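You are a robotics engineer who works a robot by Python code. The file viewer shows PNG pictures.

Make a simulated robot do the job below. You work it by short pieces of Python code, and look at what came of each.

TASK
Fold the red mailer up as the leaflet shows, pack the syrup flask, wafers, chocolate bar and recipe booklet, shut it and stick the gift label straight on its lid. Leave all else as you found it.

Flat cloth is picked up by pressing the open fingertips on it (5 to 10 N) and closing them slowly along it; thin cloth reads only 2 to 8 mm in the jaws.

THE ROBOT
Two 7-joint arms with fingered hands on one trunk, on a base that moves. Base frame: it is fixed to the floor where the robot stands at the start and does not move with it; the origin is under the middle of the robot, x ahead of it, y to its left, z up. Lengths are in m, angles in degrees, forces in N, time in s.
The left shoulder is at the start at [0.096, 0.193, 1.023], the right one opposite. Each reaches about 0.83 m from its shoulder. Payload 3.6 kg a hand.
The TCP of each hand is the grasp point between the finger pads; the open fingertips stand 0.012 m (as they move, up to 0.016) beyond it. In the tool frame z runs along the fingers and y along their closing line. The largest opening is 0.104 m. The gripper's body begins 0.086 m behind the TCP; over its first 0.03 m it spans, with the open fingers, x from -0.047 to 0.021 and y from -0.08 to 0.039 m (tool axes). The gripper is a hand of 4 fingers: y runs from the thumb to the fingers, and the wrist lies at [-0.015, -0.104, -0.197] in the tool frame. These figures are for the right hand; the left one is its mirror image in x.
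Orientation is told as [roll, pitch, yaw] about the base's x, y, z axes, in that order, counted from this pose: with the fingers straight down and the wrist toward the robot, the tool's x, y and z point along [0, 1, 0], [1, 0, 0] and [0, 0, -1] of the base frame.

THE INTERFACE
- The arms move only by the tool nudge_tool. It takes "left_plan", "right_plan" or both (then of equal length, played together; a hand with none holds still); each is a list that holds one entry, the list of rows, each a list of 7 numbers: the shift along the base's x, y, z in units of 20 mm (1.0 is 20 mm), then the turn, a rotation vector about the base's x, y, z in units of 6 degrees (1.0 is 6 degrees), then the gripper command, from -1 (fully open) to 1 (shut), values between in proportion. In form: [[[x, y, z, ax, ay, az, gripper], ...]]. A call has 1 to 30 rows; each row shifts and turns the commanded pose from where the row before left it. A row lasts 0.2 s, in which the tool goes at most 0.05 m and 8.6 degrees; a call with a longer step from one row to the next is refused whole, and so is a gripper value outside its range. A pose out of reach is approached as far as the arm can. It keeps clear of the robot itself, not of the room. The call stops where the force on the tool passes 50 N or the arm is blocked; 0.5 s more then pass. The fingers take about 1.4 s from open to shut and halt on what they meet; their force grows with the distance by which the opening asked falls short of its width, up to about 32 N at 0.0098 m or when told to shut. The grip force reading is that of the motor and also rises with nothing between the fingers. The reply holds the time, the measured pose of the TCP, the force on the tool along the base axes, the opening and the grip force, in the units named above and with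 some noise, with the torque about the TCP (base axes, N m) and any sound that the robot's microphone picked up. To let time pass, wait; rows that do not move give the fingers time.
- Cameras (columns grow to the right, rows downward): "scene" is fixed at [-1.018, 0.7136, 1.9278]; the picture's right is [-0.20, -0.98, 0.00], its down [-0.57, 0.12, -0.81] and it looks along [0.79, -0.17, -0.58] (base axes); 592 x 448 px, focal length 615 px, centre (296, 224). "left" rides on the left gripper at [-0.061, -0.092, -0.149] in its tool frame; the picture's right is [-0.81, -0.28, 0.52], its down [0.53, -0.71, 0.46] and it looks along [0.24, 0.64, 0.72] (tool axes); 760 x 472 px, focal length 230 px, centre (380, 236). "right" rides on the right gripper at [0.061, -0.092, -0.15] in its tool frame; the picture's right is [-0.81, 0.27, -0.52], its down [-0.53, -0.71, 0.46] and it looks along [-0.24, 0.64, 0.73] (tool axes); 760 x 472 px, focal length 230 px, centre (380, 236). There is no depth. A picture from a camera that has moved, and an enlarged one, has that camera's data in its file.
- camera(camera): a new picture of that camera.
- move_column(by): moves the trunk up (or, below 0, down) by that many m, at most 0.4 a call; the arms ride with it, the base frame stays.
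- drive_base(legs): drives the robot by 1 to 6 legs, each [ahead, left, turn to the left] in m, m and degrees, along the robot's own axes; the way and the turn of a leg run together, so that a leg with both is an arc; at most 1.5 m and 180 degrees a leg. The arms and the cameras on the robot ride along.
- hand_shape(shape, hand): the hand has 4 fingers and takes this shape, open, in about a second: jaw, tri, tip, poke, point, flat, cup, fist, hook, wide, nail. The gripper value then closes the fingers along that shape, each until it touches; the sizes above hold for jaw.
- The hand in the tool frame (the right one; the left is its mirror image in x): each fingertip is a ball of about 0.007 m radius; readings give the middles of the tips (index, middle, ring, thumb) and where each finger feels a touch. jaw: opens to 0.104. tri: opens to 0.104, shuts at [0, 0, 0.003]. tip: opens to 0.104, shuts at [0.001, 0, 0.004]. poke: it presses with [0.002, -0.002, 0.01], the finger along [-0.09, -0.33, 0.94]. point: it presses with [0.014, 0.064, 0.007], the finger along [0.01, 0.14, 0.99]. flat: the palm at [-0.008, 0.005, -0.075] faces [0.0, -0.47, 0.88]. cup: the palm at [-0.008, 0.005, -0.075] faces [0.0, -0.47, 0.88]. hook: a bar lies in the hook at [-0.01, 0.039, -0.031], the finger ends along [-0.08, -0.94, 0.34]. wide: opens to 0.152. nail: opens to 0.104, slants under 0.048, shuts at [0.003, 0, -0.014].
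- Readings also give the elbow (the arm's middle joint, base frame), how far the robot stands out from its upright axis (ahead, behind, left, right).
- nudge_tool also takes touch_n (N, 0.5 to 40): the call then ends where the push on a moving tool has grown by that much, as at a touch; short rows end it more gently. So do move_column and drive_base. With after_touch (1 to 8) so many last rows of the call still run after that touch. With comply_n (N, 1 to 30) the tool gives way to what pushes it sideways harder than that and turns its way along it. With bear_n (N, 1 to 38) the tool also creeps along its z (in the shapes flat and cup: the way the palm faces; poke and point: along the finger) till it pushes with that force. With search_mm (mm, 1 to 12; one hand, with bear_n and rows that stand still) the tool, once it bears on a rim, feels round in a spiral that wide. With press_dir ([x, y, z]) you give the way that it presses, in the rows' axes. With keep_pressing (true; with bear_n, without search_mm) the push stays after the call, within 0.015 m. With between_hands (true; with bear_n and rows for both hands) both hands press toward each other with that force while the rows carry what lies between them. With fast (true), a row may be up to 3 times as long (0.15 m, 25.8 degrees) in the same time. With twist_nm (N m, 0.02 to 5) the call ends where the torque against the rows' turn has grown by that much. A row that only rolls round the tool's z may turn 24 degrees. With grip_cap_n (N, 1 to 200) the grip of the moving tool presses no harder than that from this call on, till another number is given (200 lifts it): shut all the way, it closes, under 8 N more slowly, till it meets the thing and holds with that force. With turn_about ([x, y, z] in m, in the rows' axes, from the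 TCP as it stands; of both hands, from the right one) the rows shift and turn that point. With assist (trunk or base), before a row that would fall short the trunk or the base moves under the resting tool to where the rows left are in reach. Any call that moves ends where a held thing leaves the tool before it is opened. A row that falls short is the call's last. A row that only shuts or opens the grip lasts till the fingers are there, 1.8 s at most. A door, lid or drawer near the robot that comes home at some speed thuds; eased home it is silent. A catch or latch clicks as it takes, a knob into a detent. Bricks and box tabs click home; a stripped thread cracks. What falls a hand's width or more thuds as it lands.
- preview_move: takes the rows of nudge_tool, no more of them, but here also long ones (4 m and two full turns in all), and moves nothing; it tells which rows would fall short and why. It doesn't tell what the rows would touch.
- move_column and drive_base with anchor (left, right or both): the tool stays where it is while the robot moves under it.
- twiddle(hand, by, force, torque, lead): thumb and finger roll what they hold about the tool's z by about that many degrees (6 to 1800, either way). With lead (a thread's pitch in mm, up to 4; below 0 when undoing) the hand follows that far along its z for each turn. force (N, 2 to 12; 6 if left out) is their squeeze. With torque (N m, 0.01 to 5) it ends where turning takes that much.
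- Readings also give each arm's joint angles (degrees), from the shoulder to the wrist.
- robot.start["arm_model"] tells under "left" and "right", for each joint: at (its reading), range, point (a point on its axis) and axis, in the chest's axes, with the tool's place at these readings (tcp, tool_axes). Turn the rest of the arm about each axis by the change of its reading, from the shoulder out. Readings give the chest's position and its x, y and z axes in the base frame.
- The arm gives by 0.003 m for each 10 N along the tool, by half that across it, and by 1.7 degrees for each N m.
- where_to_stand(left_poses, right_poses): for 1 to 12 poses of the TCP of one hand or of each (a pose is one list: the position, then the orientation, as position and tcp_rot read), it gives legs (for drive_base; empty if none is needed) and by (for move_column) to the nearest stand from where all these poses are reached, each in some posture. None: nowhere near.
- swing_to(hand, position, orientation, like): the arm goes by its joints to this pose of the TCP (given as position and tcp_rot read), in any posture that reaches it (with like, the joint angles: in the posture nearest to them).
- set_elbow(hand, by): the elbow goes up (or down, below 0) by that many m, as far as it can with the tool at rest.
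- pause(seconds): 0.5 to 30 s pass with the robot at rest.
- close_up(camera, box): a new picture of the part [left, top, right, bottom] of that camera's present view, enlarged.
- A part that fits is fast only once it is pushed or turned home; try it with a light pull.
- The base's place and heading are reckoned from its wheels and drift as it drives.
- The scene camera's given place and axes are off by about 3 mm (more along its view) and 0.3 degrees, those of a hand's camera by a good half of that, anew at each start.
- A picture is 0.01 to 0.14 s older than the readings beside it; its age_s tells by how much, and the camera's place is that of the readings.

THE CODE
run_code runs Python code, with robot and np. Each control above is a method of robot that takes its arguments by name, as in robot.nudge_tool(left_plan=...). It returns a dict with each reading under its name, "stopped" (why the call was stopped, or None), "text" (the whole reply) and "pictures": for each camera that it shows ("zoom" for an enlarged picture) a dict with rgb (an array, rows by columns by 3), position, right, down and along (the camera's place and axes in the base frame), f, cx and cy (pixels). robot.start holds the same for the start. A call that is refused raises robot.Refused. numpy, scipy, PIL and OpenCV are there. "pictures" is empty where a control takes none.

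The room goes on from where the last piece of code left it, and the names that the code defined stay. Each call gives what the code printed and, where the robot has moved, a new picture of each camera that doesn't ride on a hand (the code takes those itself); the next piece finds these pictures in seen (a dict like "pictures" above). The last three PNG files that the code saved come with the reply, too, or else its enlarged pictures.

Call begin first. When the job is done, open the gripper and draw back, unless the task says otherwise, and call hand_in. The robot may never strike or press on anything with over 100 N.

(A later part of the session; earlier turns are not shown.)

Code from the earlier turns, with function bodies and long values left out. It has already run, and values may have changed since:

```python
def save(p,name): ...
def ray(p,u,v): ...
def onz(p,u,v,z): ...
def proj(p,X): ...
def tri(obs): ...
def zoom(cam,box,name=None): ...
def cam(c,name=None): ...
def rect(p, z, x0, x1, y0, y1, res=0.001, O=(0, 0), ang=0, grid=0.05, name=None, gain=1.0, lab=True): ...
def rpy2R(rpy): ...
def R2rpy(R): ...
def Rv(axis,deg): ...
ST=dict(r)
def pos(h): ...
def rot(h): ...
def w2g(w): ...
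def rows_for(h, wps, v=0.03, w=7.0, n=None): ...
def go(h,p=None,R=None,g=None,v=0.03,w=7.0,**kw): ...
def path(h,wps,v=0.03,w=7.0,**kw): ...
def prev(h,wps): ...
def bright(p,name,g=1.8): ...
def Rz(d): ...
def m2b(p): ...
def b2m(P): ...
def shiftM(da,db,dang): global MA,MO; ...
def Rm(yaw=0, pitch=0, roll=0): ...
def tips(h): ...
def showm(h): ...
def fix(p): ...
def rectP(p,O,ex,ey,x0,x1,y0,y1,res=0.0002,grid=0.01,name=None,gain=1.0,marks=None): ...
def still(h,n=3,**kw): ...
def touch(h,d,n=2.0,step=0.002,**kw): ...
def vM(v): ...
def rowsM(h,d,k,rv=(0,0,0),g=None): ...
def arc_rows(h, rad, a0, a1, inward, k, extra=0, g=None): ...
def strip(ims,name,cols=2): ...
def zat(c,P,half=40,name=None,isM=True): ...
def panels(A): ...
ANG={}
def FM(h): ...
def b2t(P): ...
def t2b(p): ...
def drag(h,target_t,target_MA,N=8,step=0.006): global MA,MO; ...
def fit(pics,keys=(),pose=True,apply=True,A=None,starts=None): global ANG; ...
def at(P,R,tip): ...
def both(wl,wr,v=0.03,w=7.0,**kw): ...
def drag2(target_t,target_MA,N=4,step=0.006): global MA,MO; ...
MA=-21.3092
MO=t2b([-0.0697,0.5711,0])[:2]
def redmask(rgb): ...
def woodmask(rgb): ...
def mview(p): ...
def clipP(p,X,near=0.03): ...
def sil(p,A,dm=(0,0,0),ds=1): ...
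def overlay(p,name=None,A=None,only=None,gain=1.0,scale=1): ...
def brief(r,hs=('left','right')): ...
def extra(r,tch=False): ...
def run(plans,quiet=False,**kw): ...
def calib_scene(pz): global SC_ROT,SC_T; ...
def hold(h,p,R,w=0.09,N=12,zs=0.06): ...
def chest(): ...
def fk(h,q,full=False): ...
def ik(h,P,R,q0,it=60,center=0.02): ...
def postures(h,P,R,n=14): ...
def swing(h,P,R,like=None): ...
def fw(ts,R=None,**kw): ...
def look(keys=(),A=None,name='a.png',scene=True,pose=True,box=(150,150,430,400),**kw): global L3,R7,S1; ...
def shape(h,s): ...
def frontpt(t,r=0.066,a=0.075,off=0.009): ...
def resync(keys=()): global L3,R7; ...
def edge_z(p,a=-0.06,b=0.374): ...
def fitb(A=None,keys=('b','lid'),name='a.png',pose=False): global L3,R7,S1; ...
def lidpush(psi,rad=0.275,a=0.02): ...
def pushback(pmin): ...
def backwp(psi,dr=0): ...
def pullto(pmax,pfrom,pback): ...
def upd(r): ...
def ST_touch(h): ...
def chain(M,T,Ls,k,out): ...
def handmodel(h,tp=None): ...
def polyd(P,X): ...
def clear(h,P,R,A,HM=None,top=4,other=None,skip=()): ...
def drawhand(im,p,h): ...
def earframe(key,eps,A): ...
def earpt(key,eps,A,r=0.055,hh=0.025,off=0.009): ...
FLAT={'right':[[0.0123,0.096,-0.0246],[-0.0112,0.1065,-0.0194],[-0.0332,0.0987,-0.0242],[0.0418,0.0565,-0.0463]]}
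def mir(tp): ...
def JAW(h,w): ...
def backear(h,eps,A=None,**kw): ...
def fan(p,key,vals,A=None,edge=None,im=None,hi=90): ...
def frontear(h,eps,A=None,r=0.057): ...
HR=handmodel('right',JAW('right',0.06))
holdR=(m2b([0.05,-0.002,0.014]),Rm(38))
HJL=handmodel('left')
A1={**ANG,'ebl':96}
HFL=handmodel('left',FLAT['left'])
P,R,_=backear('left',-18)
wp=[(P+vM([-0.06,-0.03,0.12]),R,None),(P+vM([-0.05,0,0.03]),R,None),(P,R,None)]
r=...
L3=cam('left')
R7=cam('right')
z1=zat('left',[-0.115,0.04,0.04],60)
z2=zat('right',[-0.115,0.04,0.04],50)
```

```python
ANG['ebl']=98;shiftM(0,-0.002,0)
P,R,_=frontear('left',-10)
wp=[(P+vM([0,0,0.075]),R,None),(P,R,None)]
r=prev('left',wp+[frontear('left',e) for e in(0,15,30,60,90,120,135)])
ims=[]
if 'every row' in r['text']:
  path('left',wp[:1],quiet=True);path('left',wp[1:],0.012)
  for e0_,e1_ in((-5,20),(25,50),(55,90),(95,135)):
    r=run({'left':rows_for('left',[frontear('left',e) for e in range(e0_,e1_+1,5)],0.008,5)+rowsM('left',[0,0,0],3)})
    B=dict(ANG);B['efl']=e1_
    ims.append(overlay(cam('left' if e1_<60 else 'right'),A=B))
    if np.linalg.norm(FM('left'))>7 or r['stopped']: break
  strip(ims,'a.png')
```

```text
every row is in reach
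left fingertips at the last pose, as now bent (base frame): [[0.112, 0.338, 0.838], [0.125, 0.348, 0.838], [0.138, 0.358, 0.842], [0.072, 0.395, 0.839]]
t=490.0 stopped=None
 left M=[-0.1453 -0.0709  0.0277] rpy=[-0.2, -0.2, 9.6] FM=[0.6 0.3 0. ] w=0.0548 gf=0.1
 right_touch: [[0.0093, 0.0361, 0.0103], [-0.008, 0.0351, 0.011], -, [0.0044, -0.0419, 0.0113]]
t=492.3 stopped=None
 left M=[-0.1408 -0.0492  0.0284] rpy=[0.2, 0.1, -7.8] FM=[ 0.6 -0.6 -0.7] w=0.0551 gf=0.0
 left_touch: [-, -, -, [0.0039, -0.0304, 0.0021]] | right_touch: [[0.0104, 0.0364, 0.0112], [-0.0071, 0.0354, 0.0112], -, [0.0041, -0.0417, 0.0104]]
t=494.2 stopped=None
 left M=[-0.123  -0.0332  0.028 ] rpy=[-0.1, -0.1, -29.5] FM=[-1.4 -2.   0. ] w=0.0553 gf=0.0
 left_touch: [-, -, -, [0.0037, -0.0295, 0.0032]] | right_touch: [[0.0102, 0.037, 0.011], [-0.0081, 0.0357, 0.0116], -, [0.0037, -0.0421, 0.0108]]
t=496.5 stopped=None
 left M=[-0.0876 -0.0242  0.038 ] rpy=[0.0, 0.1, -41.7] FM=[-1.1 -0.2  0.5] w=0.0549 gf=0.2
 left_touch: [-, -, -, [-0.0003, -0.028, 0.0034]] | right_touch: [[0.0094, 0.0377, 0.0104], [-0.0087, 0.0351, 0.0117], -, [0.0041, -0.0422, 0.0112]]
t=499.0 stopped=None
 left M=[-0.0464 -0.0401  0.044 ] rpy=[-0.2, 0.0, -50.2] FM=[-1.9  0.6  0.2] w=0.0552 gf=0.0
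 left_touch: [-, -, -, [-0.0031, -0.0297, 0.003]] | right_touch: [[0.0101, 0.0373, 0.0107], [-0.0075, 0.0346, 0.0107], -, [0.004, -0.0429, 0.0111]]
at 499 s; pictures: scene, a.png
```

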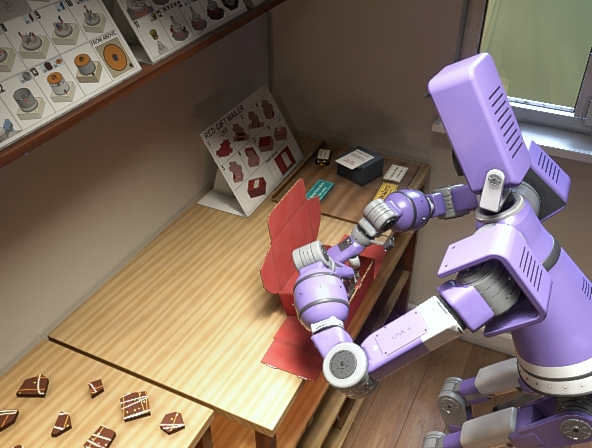

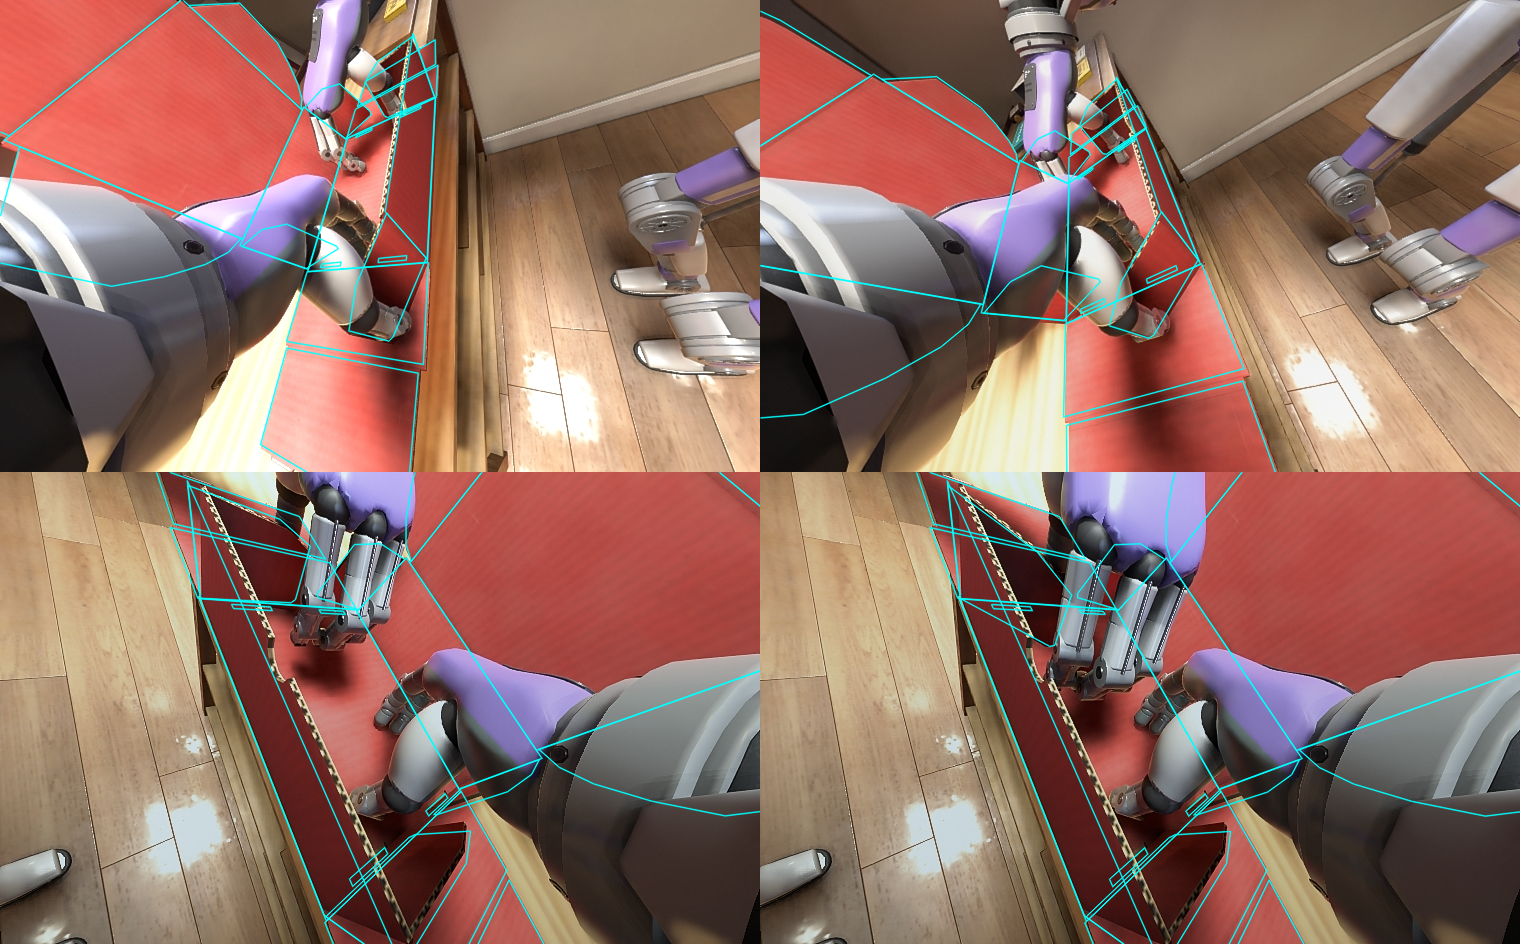

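```python
path('left',[frontear('left',e) for e in range(130,74,-5)],0.008,5,quiet=True)
go('left',pos('left')+vM([0.0,0,0.08]),v=0.015,quiet=True)
go('left',m2b([-0.2,-0.03,0.15]),Rm(-50,0),quiet=True)
ANG['efl']=92
L3=cam('left');R7=cam('right');fit([L3,R7],keys=['b'],apply=False)
z1=zat('left',[-0.115,-0.03,0.04],60);z2=zat('right',[-0.115,-0.03,0.04],50)
strip([fan(z1,'efl',[80,90,100]),fan(z2,'efl',[80,90,100]),overlay(L3),overlay(R7)],'a.png')
```

```text
fit [-0.0012  0.0019  0.1506] {'b': np.float64(72.7)} -0.925
at 505 s; pictures: scene, a.png
```

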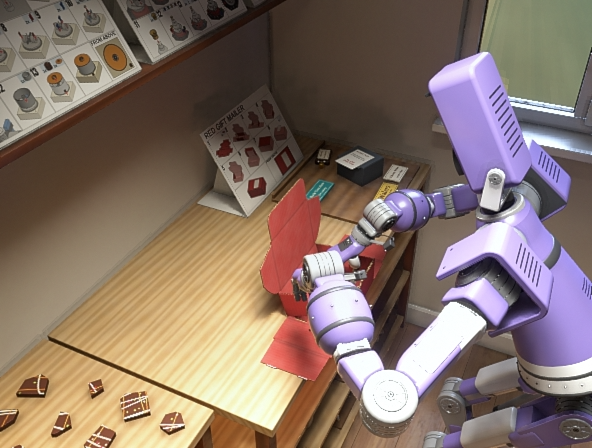

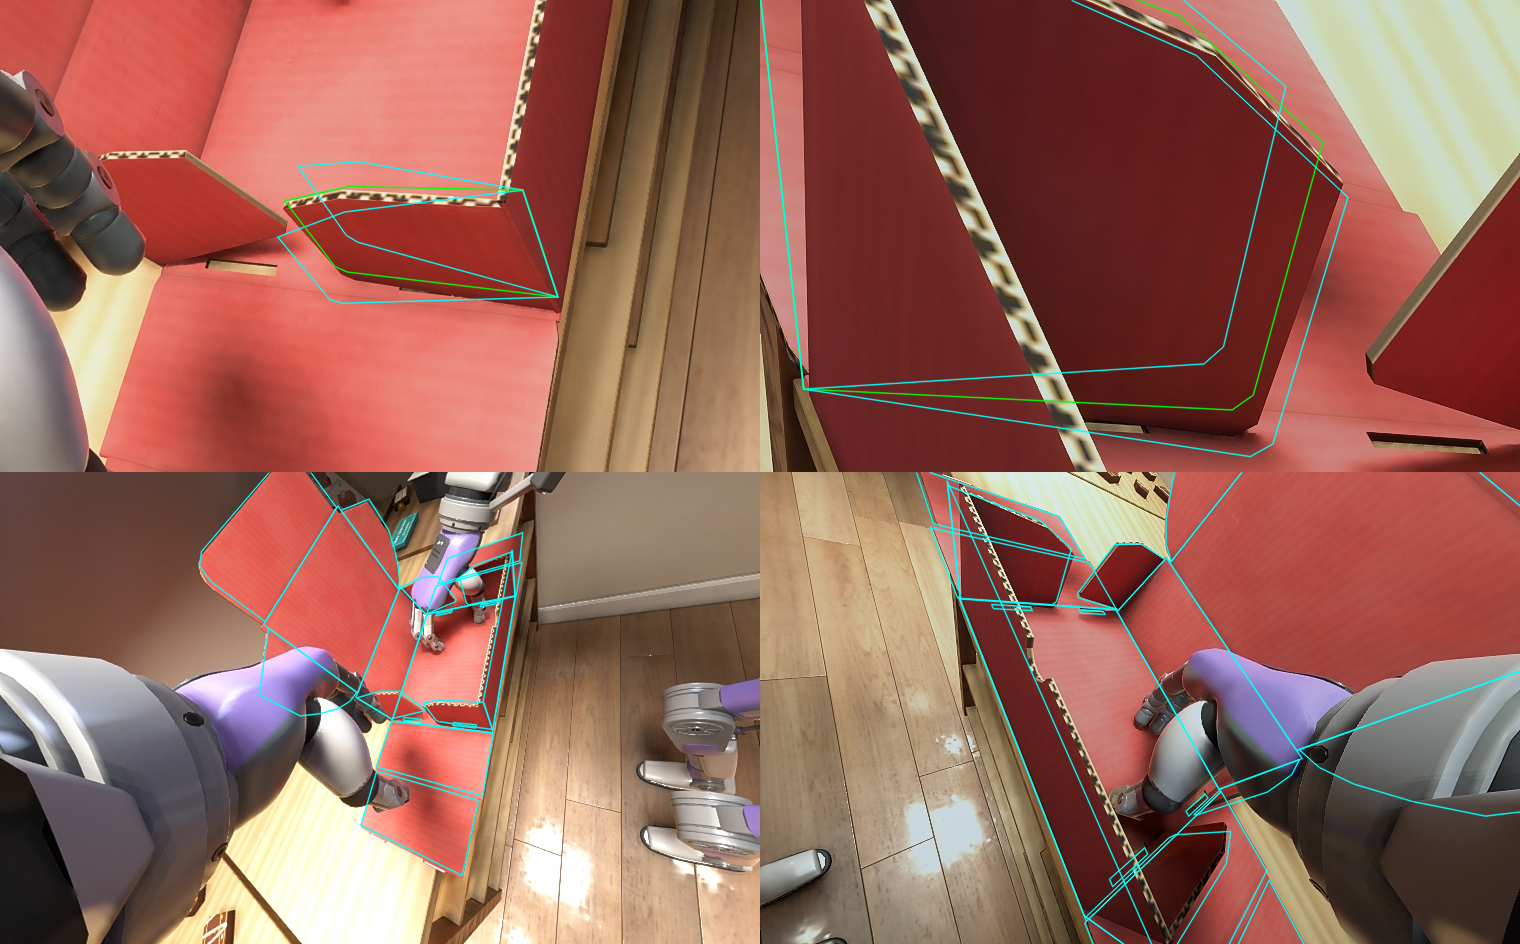

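```python
ANG['f']=91;ANG['efl']=92
def nudge_ear(h,key,efrom,eto):
    s=1 if h=='right' else -1;R=Rm(s*80,0);ix=np.array(ST[h+'_fingertips'][0])
    p0=earpt(key,efrom+8,ANG,r=0.064,hh=0.045,off=-0.009);p1=earpt(key,eto,ANG,r=0.064,hh=0.045,off=-0.009)
    oh='left' if h=='right' else 'right';o=(oh,pos(oh),rot(oh),None)
    print(clear(h,at(p0+[0,0,0.06],R,ix),R,ANG,other=o),clear(h,at(p0,R,ix),R,ANG,other=o),clear(h,at(p1,R,ix),R,{**ANG,key:eto},other=o),sep='\n')
    return [(at(p0+[0,0,0.07],R,ix),R,None),(at(p0,R,ix),R,None),(at(p1,R,ix),R,None)]
wp=nudge_ear('left','ebl',98,87);prev('left',wp);
```

```text
[(31, 'lid', 'ring1'), (33, 'ebl', 'mid2'), (35, 'dl', 'ring2'), (41, 'tuck', 'palm')]
[(8, 'ebl', 'mid2'), (21, 'b', 'ring2'), (23, 'lid', 'ring1'), (28, 'dl', 'palm')]
[(-6, 'ebl', 'ring2'), (21, 'efl', 'idx2'), (27, 'b', 'ring2'), (28, 'dl', 'ring1')]
every row is in reach
left fingertips at the last pose, as now bent (base frame): [[0.084, 0.459, 0.863], [0.093, 0.473, 0.863], [0.1, 0.488, 0.867], [0.025, 0.495, 0.865]]
at 505 s; pictures: scene
```

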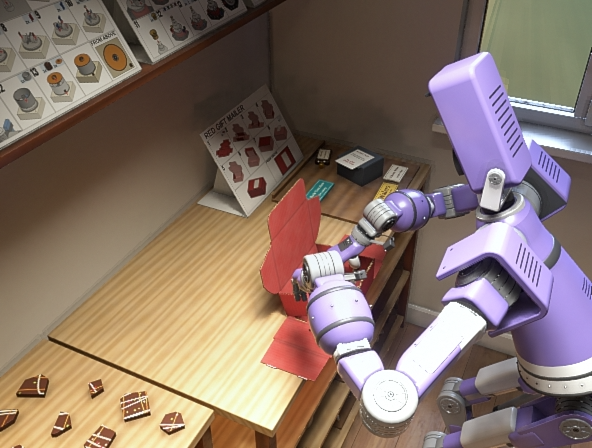

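```python
def nudge_ear(h,key,efrom,eto,yaw=96):
    s=1 if h=='right' else -1;R=Rm(s*yaw,0);ix=np.array(ST[h+'_fingertips'][0])
    p0=earpt(key,efrom+8,ANG,r=0.064,hh=0.045,off=-0.009);p1=earpt(key,eto,ANG,r=0.064,hh=0.045,off=-0.009)
    oh='left' if h=='right' else 'right';o=(oh,pos(oh),rot(oh),None)
    print(clear(h,at(p0+[0,0,0.06],R,ix),R,ANG,other=o),clear(h,at(p0,R,ix),R,ANG,other=o),clear(h,at(p1,R,ix),R,{**ANG,key:eto},other=o),sep='\n')
    return [(at(p0+[0,0,0.06],R,ix),R,None),(at(p0,R,ix),R,None),(at(p1,R,ix),R,None)]
wp=nudge_ear('left','ebl',98,88);r=prev('left',wp)
if 'every row' in r['text']:
    path('left',wp[:1],quiet=True);path('left',wp[1:2],0.012,quiet=True)
    run({'left':rows_for('left',wp[2:],0.003)+rowsM('left',[0,0,0],3)})
    path('left',[wp[1],wp[0]],0.012,quiet=True)
    go('left',m2b([-0.2,-0.03,0.15]),Rm(-50,0),quiet=True)
    ANG['ebl']=90
    z1=zat('left',[-0.115,0.02,0.04],60);z2=zat('right',[-0.115,0.04,0.04],50)
    strip([fan(z1,'ebl',[80,90,100]),fan(z2,'ebl',[80,90,100])],'a.png')
```

```text
[(32, 'dl', 'palm'), (32, 'lid', 'palm'), (34, 'tuck', 'palm'), (35, 'ebl', 'mid2')]
[(9, 'ebl', 'idx2'), (19, 'dl', 'wrist'), (21, 'b', 'ring2'), (24, 'lid', 'palm')]
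[(0, 'ebl', 'idx2'), (22, 'efl', 'idx2'), (26, 'dl', 'palm'), (27, 'b', 'ring2')]
every row is in reach
left fingertips at the last pose, as now bent (base frame): [[0.085, 0.458, 0.863], [0.097, 0.47, 0.863], [0.108, 0.482, 0.867], [0.038, 0.509, 0.865]]
t=510.5 stopped=None
 left M=[-0.1406  0.0353  0.0669] rpy=[0.2, 0.0, -42.3] FM=[-0.1 -0.1  0.2] w=0.0548 gf=0.0
 right_touch: [[0.0101, 0.0369, 0.0108], [-0.0075, 0.035, 0.0104], -, [0.0043, -0.0418, 0.011]]
at 514 s; pictures: scene, a.png
```

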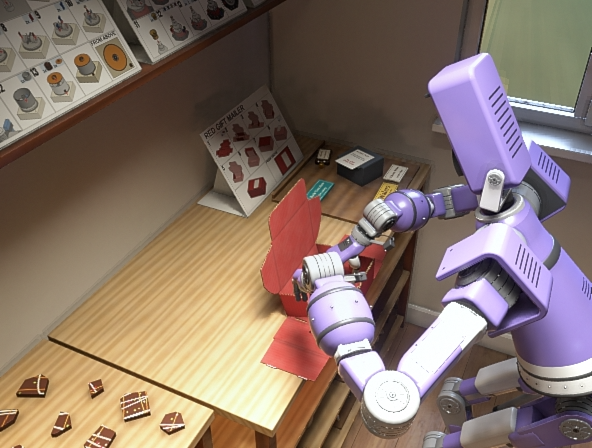

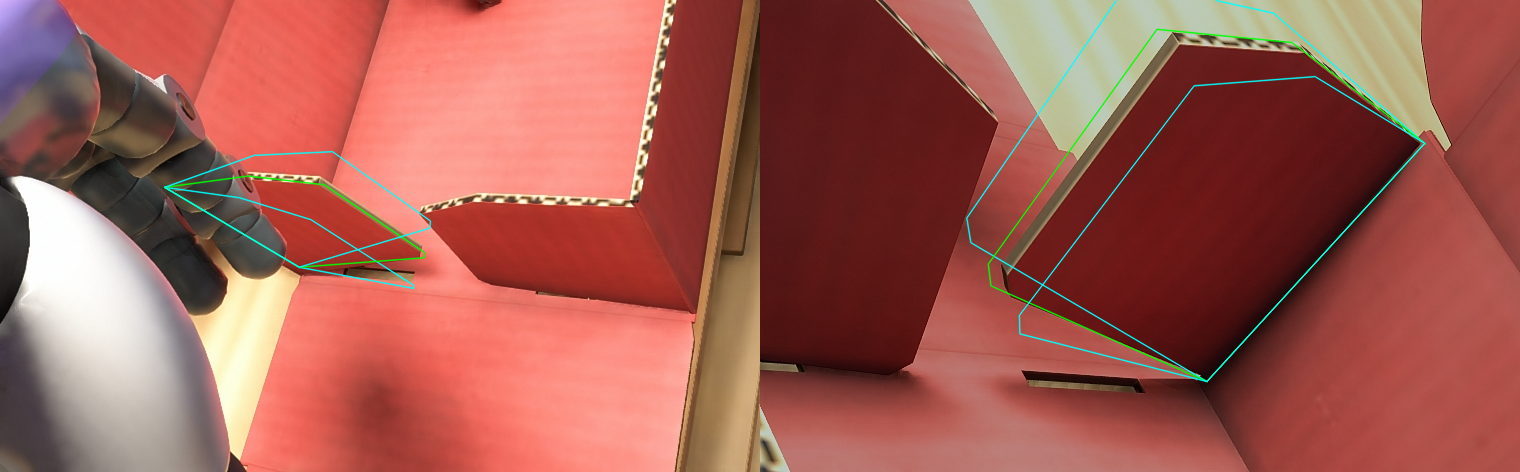

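```python
ANG['ebl']=91
def lidpull(h,psi,dr=0,a=None,yaw=15,pt=30):
    s=1 if h=='right' else -1;R=Rm(s*yaw,pt);t=np.radians(psi);rad=0.278+dr;ix=np.array(ST[h+'_fingertips'][0])
    return (at([s*0.05 if a is None else a,0.0765+rad*np.cos(t)+0.009*np.sin(t),0.0015+rad*np.sin(t)-0.009*np.cos(t)],R,ix),R,None)
o=('right',pos('right'),rot('right'),None)
wp=[(m2b([-0.16,-0.01,0.28]),Rm(-30,15),None),lidpull('left',100,0.09),lidpull('left',76,0.08),lidpull('left',75),lidpull('left',91)]
for w_ in wp[:4]: print(clear('left',w_[0],w_[1],ANG,other=o))
print(clear('left',*wp[4][:2],{**ANG,'b':83,'lid':11},other=o))
r=prev('left',wp)
```

```text
[(102, 'tuck', 'mid1'), (113, 'dl', 'ring2'), (113, 'lid', 'mid2'), (193, 'f', 'th2')]
[(117, 'tuck', 'ring2'), (161, 'lid', 'mid2'), (169, 'dl', 'ring2'), (177, 'OTHER wrist', 'th2')]
[(15, 'tuck', 'th2'), (80, 'lid', 'th2'), (92, 'dl', 'th2'), (194, 'dr', 'th2')]
[(8, 'tuck', 'idx0'), (14, 'lid', 'th2'), (34, 'dl', 'th2'), (147, 'OTHER wrist', 'cam')]
[(-5, 'tuck', 'idx1'), (43, 'lid', 'mid2'), (58, 'dl', 'ring2'), (151, 'OTHER wrist', 'th2')]
every row is in reach
left fingertips at the last pose, as now bent (base frame): [[0.161, 0.467, 1.078], [0.15, 0.481, 1.078], [0.139, 0.492, 1.081], [0.11, 0.433, 1.044]]
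at 514 s; pictures: scene
```

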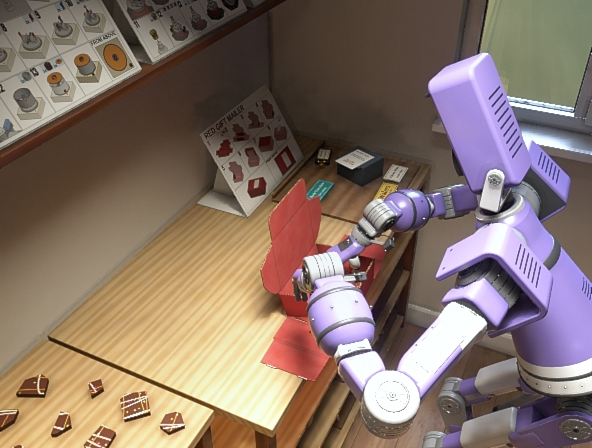

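```python
path('left',wp[:3],quiet=True);path('left',wp[3:4],0.012,quiet=True)
run({'left':rows_for('left',[lidpull('left',p) for p in(80,85,90)],0.006)+rowsM('left',[0,0,0],3)})
path('left',[lidpull('left',86),lidpull('left',86,0.045)],0.008,quiet=True)
path('left',[lidpull('left',100,0.075),(m2b([-0.2,-0.03,0.26]),Rm(-40,10),None),(m2b([-0.24,-0.03,0.16]),Rm(-50,0),None)],quiet=True)
fitb({'b':83,'lid':10})
```

```text
t=523.0 stopped=None
 left M=[-0.0645  0.0568  0.265 ] rpy=[0.1, -30.0, 38.5] FM=[ 0.3 -0.4 -0.9] w=0.0548 gf=0.1
 right_touch: [[0.009, 0.0372, 0.0113], [-0.0074, 0.0349, 0.0116], -, [0.0038, -0.0419, 0.0102]]
fit [0 0 0] {'b': np.float64(82.8), 'lid': np.float64(11.8)} -0.772
at 528 s; pictures: scene, a.png
```

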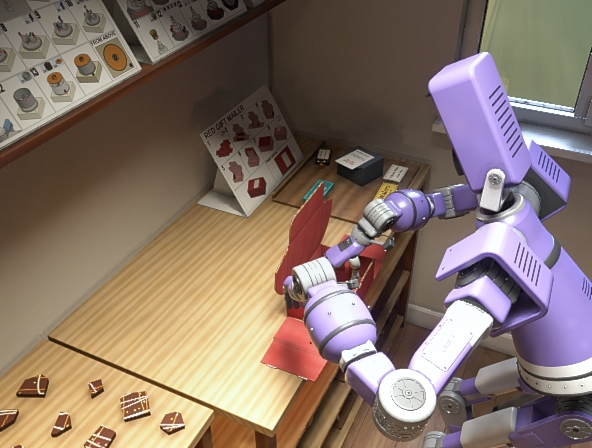

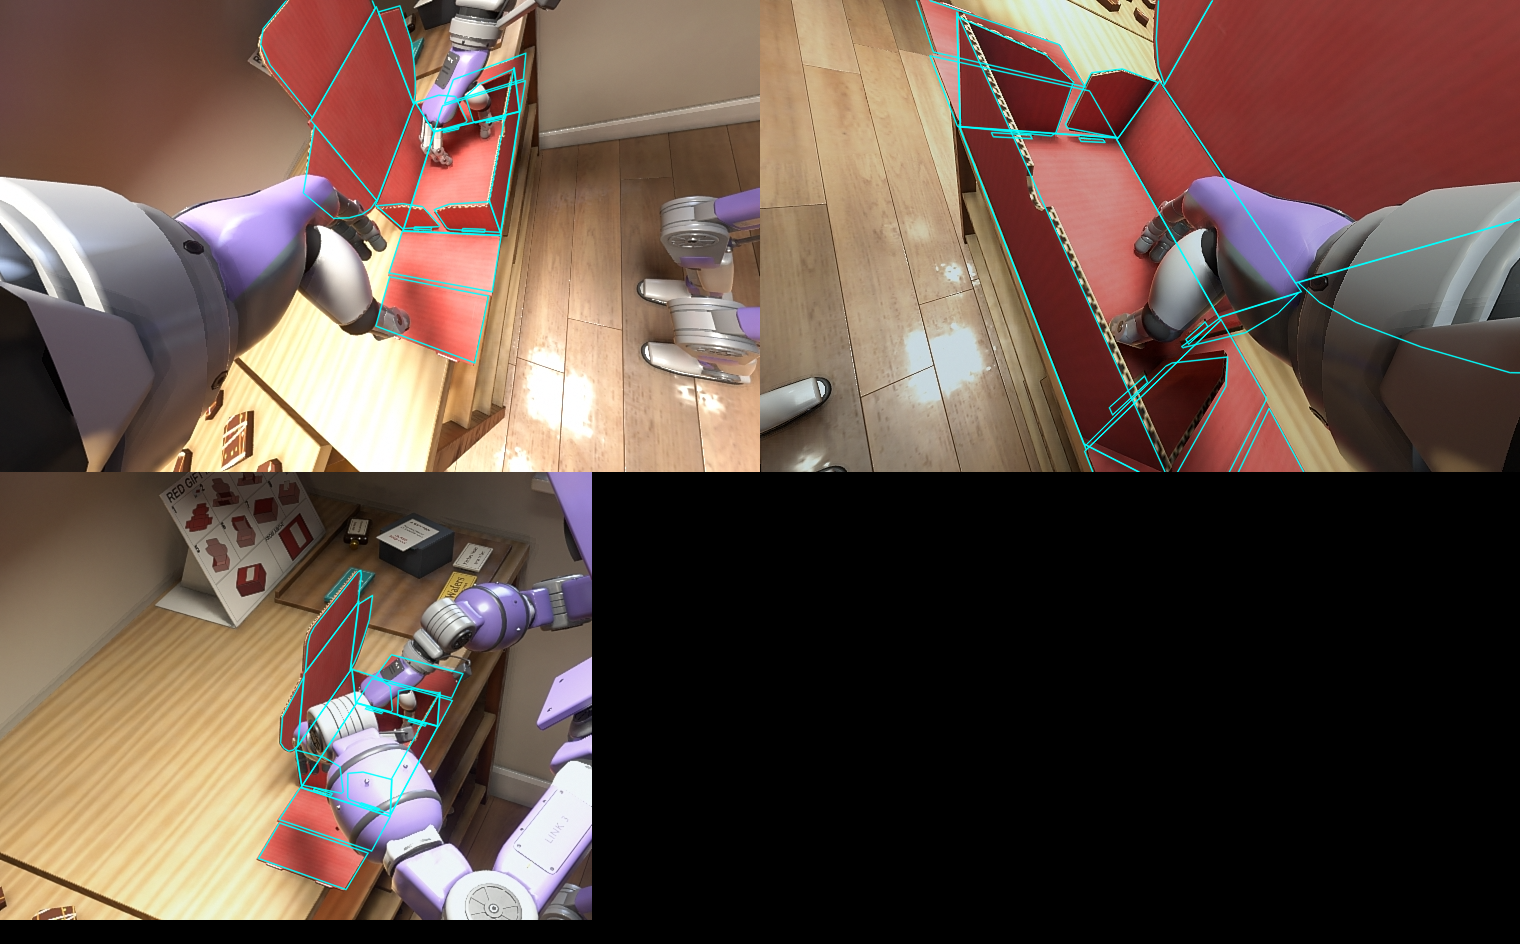

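```python
def sideframe(sn,sl,il):
    P=panels({'s'+sn:sl,'i'+sn:il})['i'+sn];O=(P[0]+P[3])/2;e=(P[1]+P[2])/2-O;e/=np.linalg.norm(e)
    s=1 if sn=='r' else -1;n=np.array([s*e[2],0,-s*e[0]])   # outer face normal
    return O,e,n
def sidept(sn,sl,il,r=0.066,b=-0.061,off=0.009):
    O,e,n=sideframe(sn,sl,il);return O+r*e+off*n+np.array([0,b,0])
print(sideframe('l',0,0),sideframe('l',90,0),sideframe('r',90,180))
shape('left','nail');go('left',g=w2g(0.046),quiet=True);still('left',2,quiet=True)
thl=np.array(ST['left_fingertips'][3]);HN=handmodel('left')
def liftwp(h,sl,il,thp,r=0.066):
    s=1 if h=='right' else -1;R=Rm(s*np.interp(sl,[10,60],[72,85]),np.interp(sl,[30,90],[26,15]))
    return (at(sidept(h[0],sl,il,r=r,b=np.interp(sl,[5,40],[-0.061,-0.048]),off=np.interp(sl,[50,90],[0.009,0.0105])),R,thp),R,None)
LIFT=[(-2,0),(3,3),(8,7),(14,12),(22,17),(30,21),(38,22),(46,21),(54,20),(62,19),(70,18),(78,18),(85,18),(90,18)]
o=('right',pos('right'),rot('right'),None)
for sl,il in LIFT[::2]+LIFT[-1:]:
    P,R,_=liftwp('left',sl,il,thl);print(sl,il,clear('left',P,R,{**ANG,'sl':max(sl,0),'il':il},HN,other=o))
L3=cam('left')
rect(L3,0.802,-0.34,-0.1,-0.12,0.1,res=0.0004,O=MO,ang=MA,grid=0.02,name='a.png');
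R=Rm(-72,26);pre=[(at([-0.305,-0.066,0.05],R,thl),R,None),(at([-0.303,-0.066,-0.015],R,thl),R,None)]
print(clear('left',*pre[1][:2],ANG,HN))
prev('left',pre+[liftwp('left',*x,thl) for x in LIFT]);
```

```text
(array([-0.2015,  0.    ,  0.0015]), array([-1.,  0.,  0.]), array([-0.,  0., -1.])) (array([-0.1175,  0.    ,  0.0855]), array([-0.,  0.,  1.]), array([-1.,  0., -0.])) (array([0.1115, 0.    , 0.0795]), array([-0.,  0., -1.]), array([-1.,  0.,  0.]))
-2 0 [(3, 'il', 'idx2'), (6, 'table', 'idx2'), (13, 'sl', 'idx2'), (79, 'base', 'idx1')]
8 7 [(0, 'il', 'th2'), (21, 'table', 'th2'), (33, 'sl', 'idx2'), (79, 'efl', 'idx0')]
22 17 [(0, 'il', 'th2'), (56, 'sl', 'idx2'), (62, 'table', 'th2'), (71, 'efl', 'idx1')]
38 22 [(0, 'il', 'th2'), (64, 'sl', 'th2'), (71, 'efl', 'idx2'), (75, 'f', 'idx2')]
54 20 [(0, 'il', 'th2'), (64, 'sl', 'th2'), (73, 'efl', 'idx2'), (75, 'f', 'idx2')]
70 18 [(1, 'il', 'th2'), (64, 'sl', 'th2'), (75, 'dl', 'palm'), (75, 'efl', 'th2')]
85 18 [(2, 'il', 'th2'), (64, 'sl', 'th2'), (68, 'efl', 'th2'), (69, 'f', 'th2')]
90 18 [(2, 'il', 'th2'), (64, 'sl', 'th2'), (68, 'efl', 'th2'), (68, 'f', 'th2')]
[(1, 'il', 'idx2'), (6, 'table', 'idx2'), (39, 'sl', 'idx1'), (114, 'base', 'idx1')]
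every row is in reach
left fingertips at the last pose, as now bent (base frame): [[0.093, 0.364, 0.967], [0.063, 0.394, 0.99], [0.067, 0.41, 0.998], [0.043, 0.394, 0.952]]
at 532 s; pictures: scene, a.png
```

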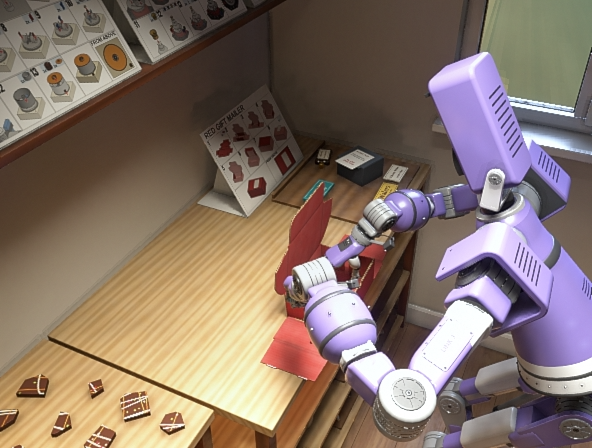

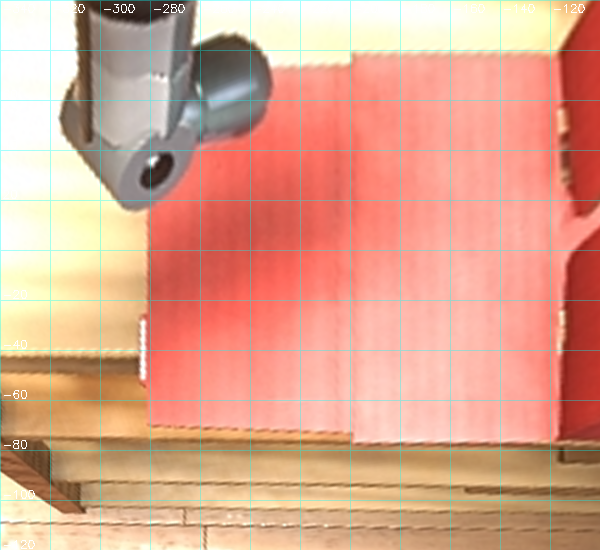

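```python
def liftwp(h,sl,il,thp,r=0.066):
    s=1 if h=='right' else -1;R=Rm(s*np.interp(sl,[10,60],[75,85]),np.interp(sl,[0,30,90],[31,26,15]))
    return (at(sidept(h[0],sl,il,r=r,b=np.interp(sl,[5,40],[-0.058,-0.048]),off=np.interp(sl,[50,90],[0.009,0.0105])),R,thp),R,None)
R=Rm(-75,31);pre=[(at([-0.305,-0.064,0.05],R,thl),R,None),(at([-0.303,-0.064,-0.014],R,thl),R,None)]
path('left',pre[:1],quiet=True);path('left',pre[1:],0.01);showm('left')
path('left',[liftwp('left',-1.7,0,thl)],0.005)
ims=[overlay(cam('left'))]
for seg in(LIFT[1:5],LIFT[5:9],LIFT[9:]):
    r=run({'left':rows_for('left',[liftwp('left',*x,thl) for x in seg],0.01,5)+rowsM('left',[0,0,0],3)})
    B={**ANG,'sl':seg[-1][0],'il':seg[-1][1]}
    ims.append(overlay(cam('right'),A=B))
    if np.linalg.norm(FM('left'))>6 or r['stopped'] or not any(ST_touch('left')): break
strip(ims,'a.png');overlay(cam('left'),'b.png',A=B);
```

```text
t=535.4 stopped=None
 left M=[-0.2702 -0.0553 -0.0084] rpy=[0.1, -31.2, -21.2] FM=[0.5 0.2 0.2] w=0.0456 gf=0.0
 right_touch: [[0.0101, 0.0371, 0.0109], [-0.0078, 0.0347, 0.0107], -, [0.0045, -0.0414, 0.0114]]
left M pos [-0.2702 -0.0553 -0.0084] tips
 [[-0.2523 -0.0513  0.0203]
 [-0.2997 -0.0534  0.0299]
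 [-0.3104 -0.0404  0.0366]
 [-0.3031 -0.0653 -0.0123]]
t=537.3 stopped=None
 left M=[-0.2354 -0.0473 -0.011 ] rpy=[0.0, -30.6, -21.3] FM=[-0.  -0.3 -0.7] w=0.0456 gf=0.0
 right_touch: [[0.0101, 0.0368, 0.0113], [-0.0079, 0.0354, 0.0114], -, [0.0038, -0.0423, 0.0111]]
t=540.0 stopped=None
 left M=[-0.2195 -0.0452  0.0687] rpy=[0.0, -27.6, -23.5] FM=[-0.1 -1.8 -1.3] w=0.0463 gf=0.0
 left_touch: [-, -, -, [-0.0019, -0.0253, -0.0172]] | right_touch: [[0.0104, 0.0365, 0.0111], [-0.008, 0.0345, 0.011], -, [0.0038, -0.0418, 0.0114]]
t=542.7 stopped=None
 left M=[-0.1601 -0.043   0.1282] rpy=[-0.4, -21.5, -29.9] FM=[-0.4  0.3 -0.8] w=0.0459 gf=0.0
 left_touch: [-, -, -, [-0.0008, -0.024, -0.0143]] | right_touch: [[0.0102, 0.0364, 0.011], [-0.0075, 0.035, 0.0111], -, [0.0035, -0.0414, 0.0112]]
t=545.8 stopped=None
 left M=[-0.0735 -0.0444  0.1454] rpy=[0.2, -15.0, -31.2] FM=[-1.4 -0.   1.5] w=0.0459 gf=0.1
 left_touch: [-, -, -, [0.0022, -0.0252, -0.0057]] | right_touch: [[0.0103, 0.0383, 0.0108], [-0.0077, 0.035, 0.0108], -, [0.0039, -0.0426, 0.0113]]
at 546 s; pictures: scene, a.png, b.png
```

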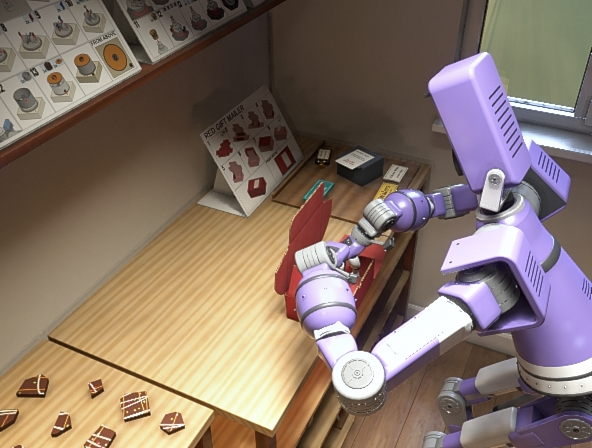

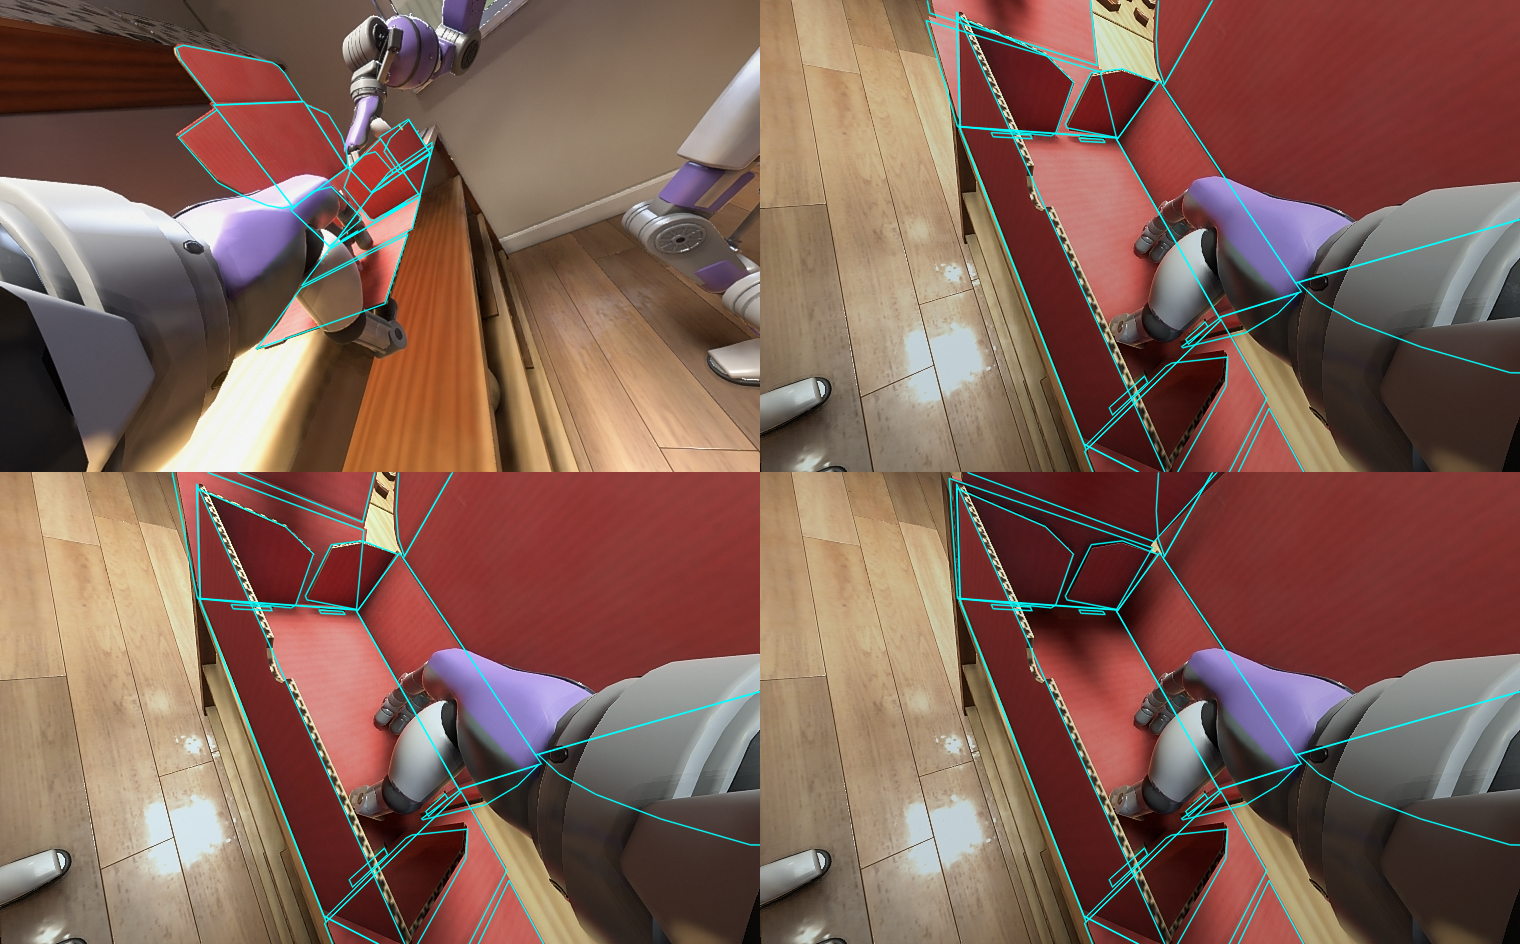

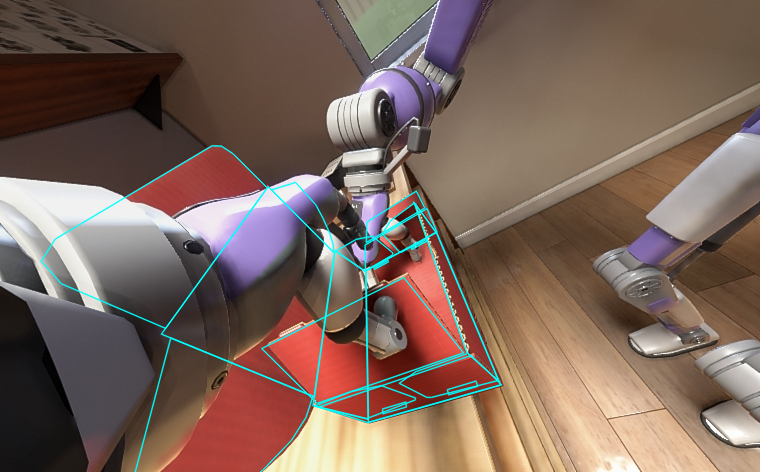

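```python
path('left',[liftwp('left',*x,thl) for x in[(82,16),(74,13),(66,10),(58,8),(52,6)]],0.01,5,quiet=True)
r=still('left',2);
path('left',[liftwp('left',49,5,thl,r=0.074),liftwp('left',47,4,thl,r=0.095),liftwp('left',45,4,thl,r=0.12)],0.008,quiet=True)
go('left',m2b([-0.29,-0.06,0.20]),Rm(-60,10),quiet=True)
shape('left','jaw');go('left',g=w2g(0.07),quiet=True);still('left',2,quiet=True)
fitb({'sl':50,'il':5},keys=('sl','il'))
```

```text
t=549.5 stopped=None
 left M=[-0.1782 -0.0438  0.1154] rpy=[-0.2, -22.1, -29.6] FM=[0.4 0.4 0.3] w=0.046 gf=0.0
 right_touch: [[0.0094, 0.0387, 0.0112], [-0.0083, 0.0352, 0.011], -, [0.0039, -0.0422, 0.0111]]
fit [0 0 0] {'sl': np.float64(60.2), 'il': np.float64(84.3)} -0.72
at 556 s; pictures: scene, a.png
```

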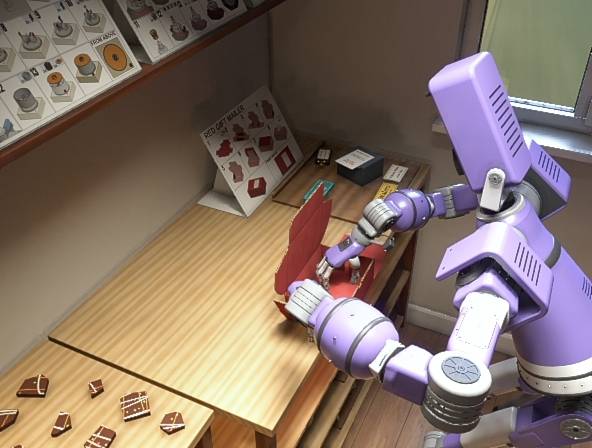

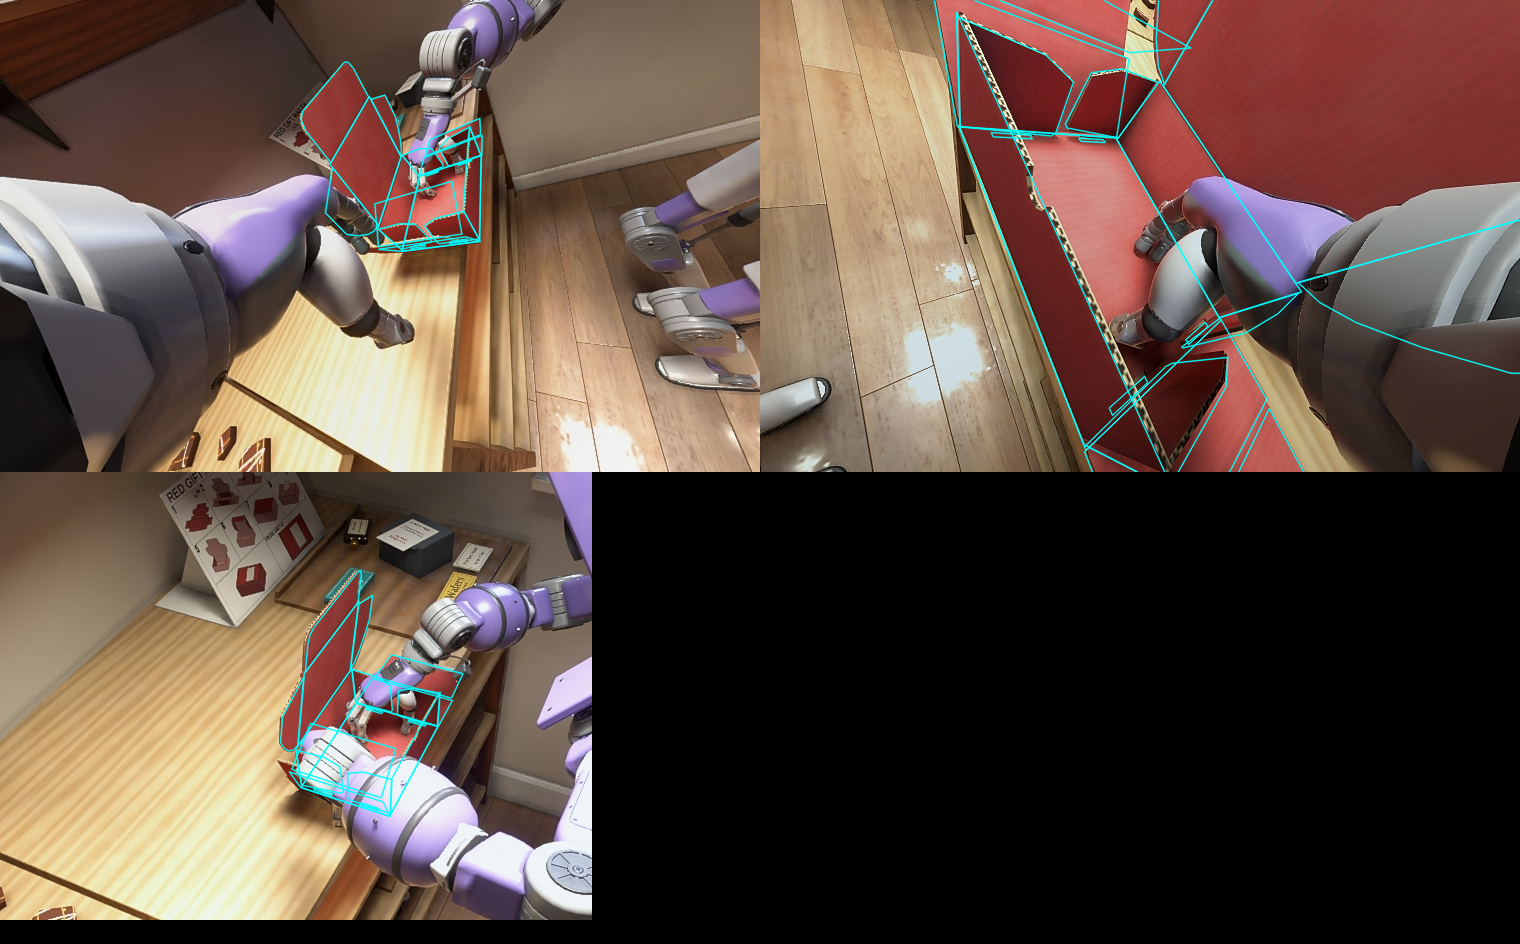

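```python
ANG['sl']=57;ANG['il']=6
z1=zoom('left',[340,190,500,290]);z2=zoom('right',[300,0,460,100]);z3=fix(zoom('scene',[255,270,325,330]))
strip([overlay(z1,only=['sl','il']),overlay(z2,only=['sl','il']),overlay(z3,only=['sl','il'])],'a.png')
```

```text
at 556 s; pictures: a.png
```

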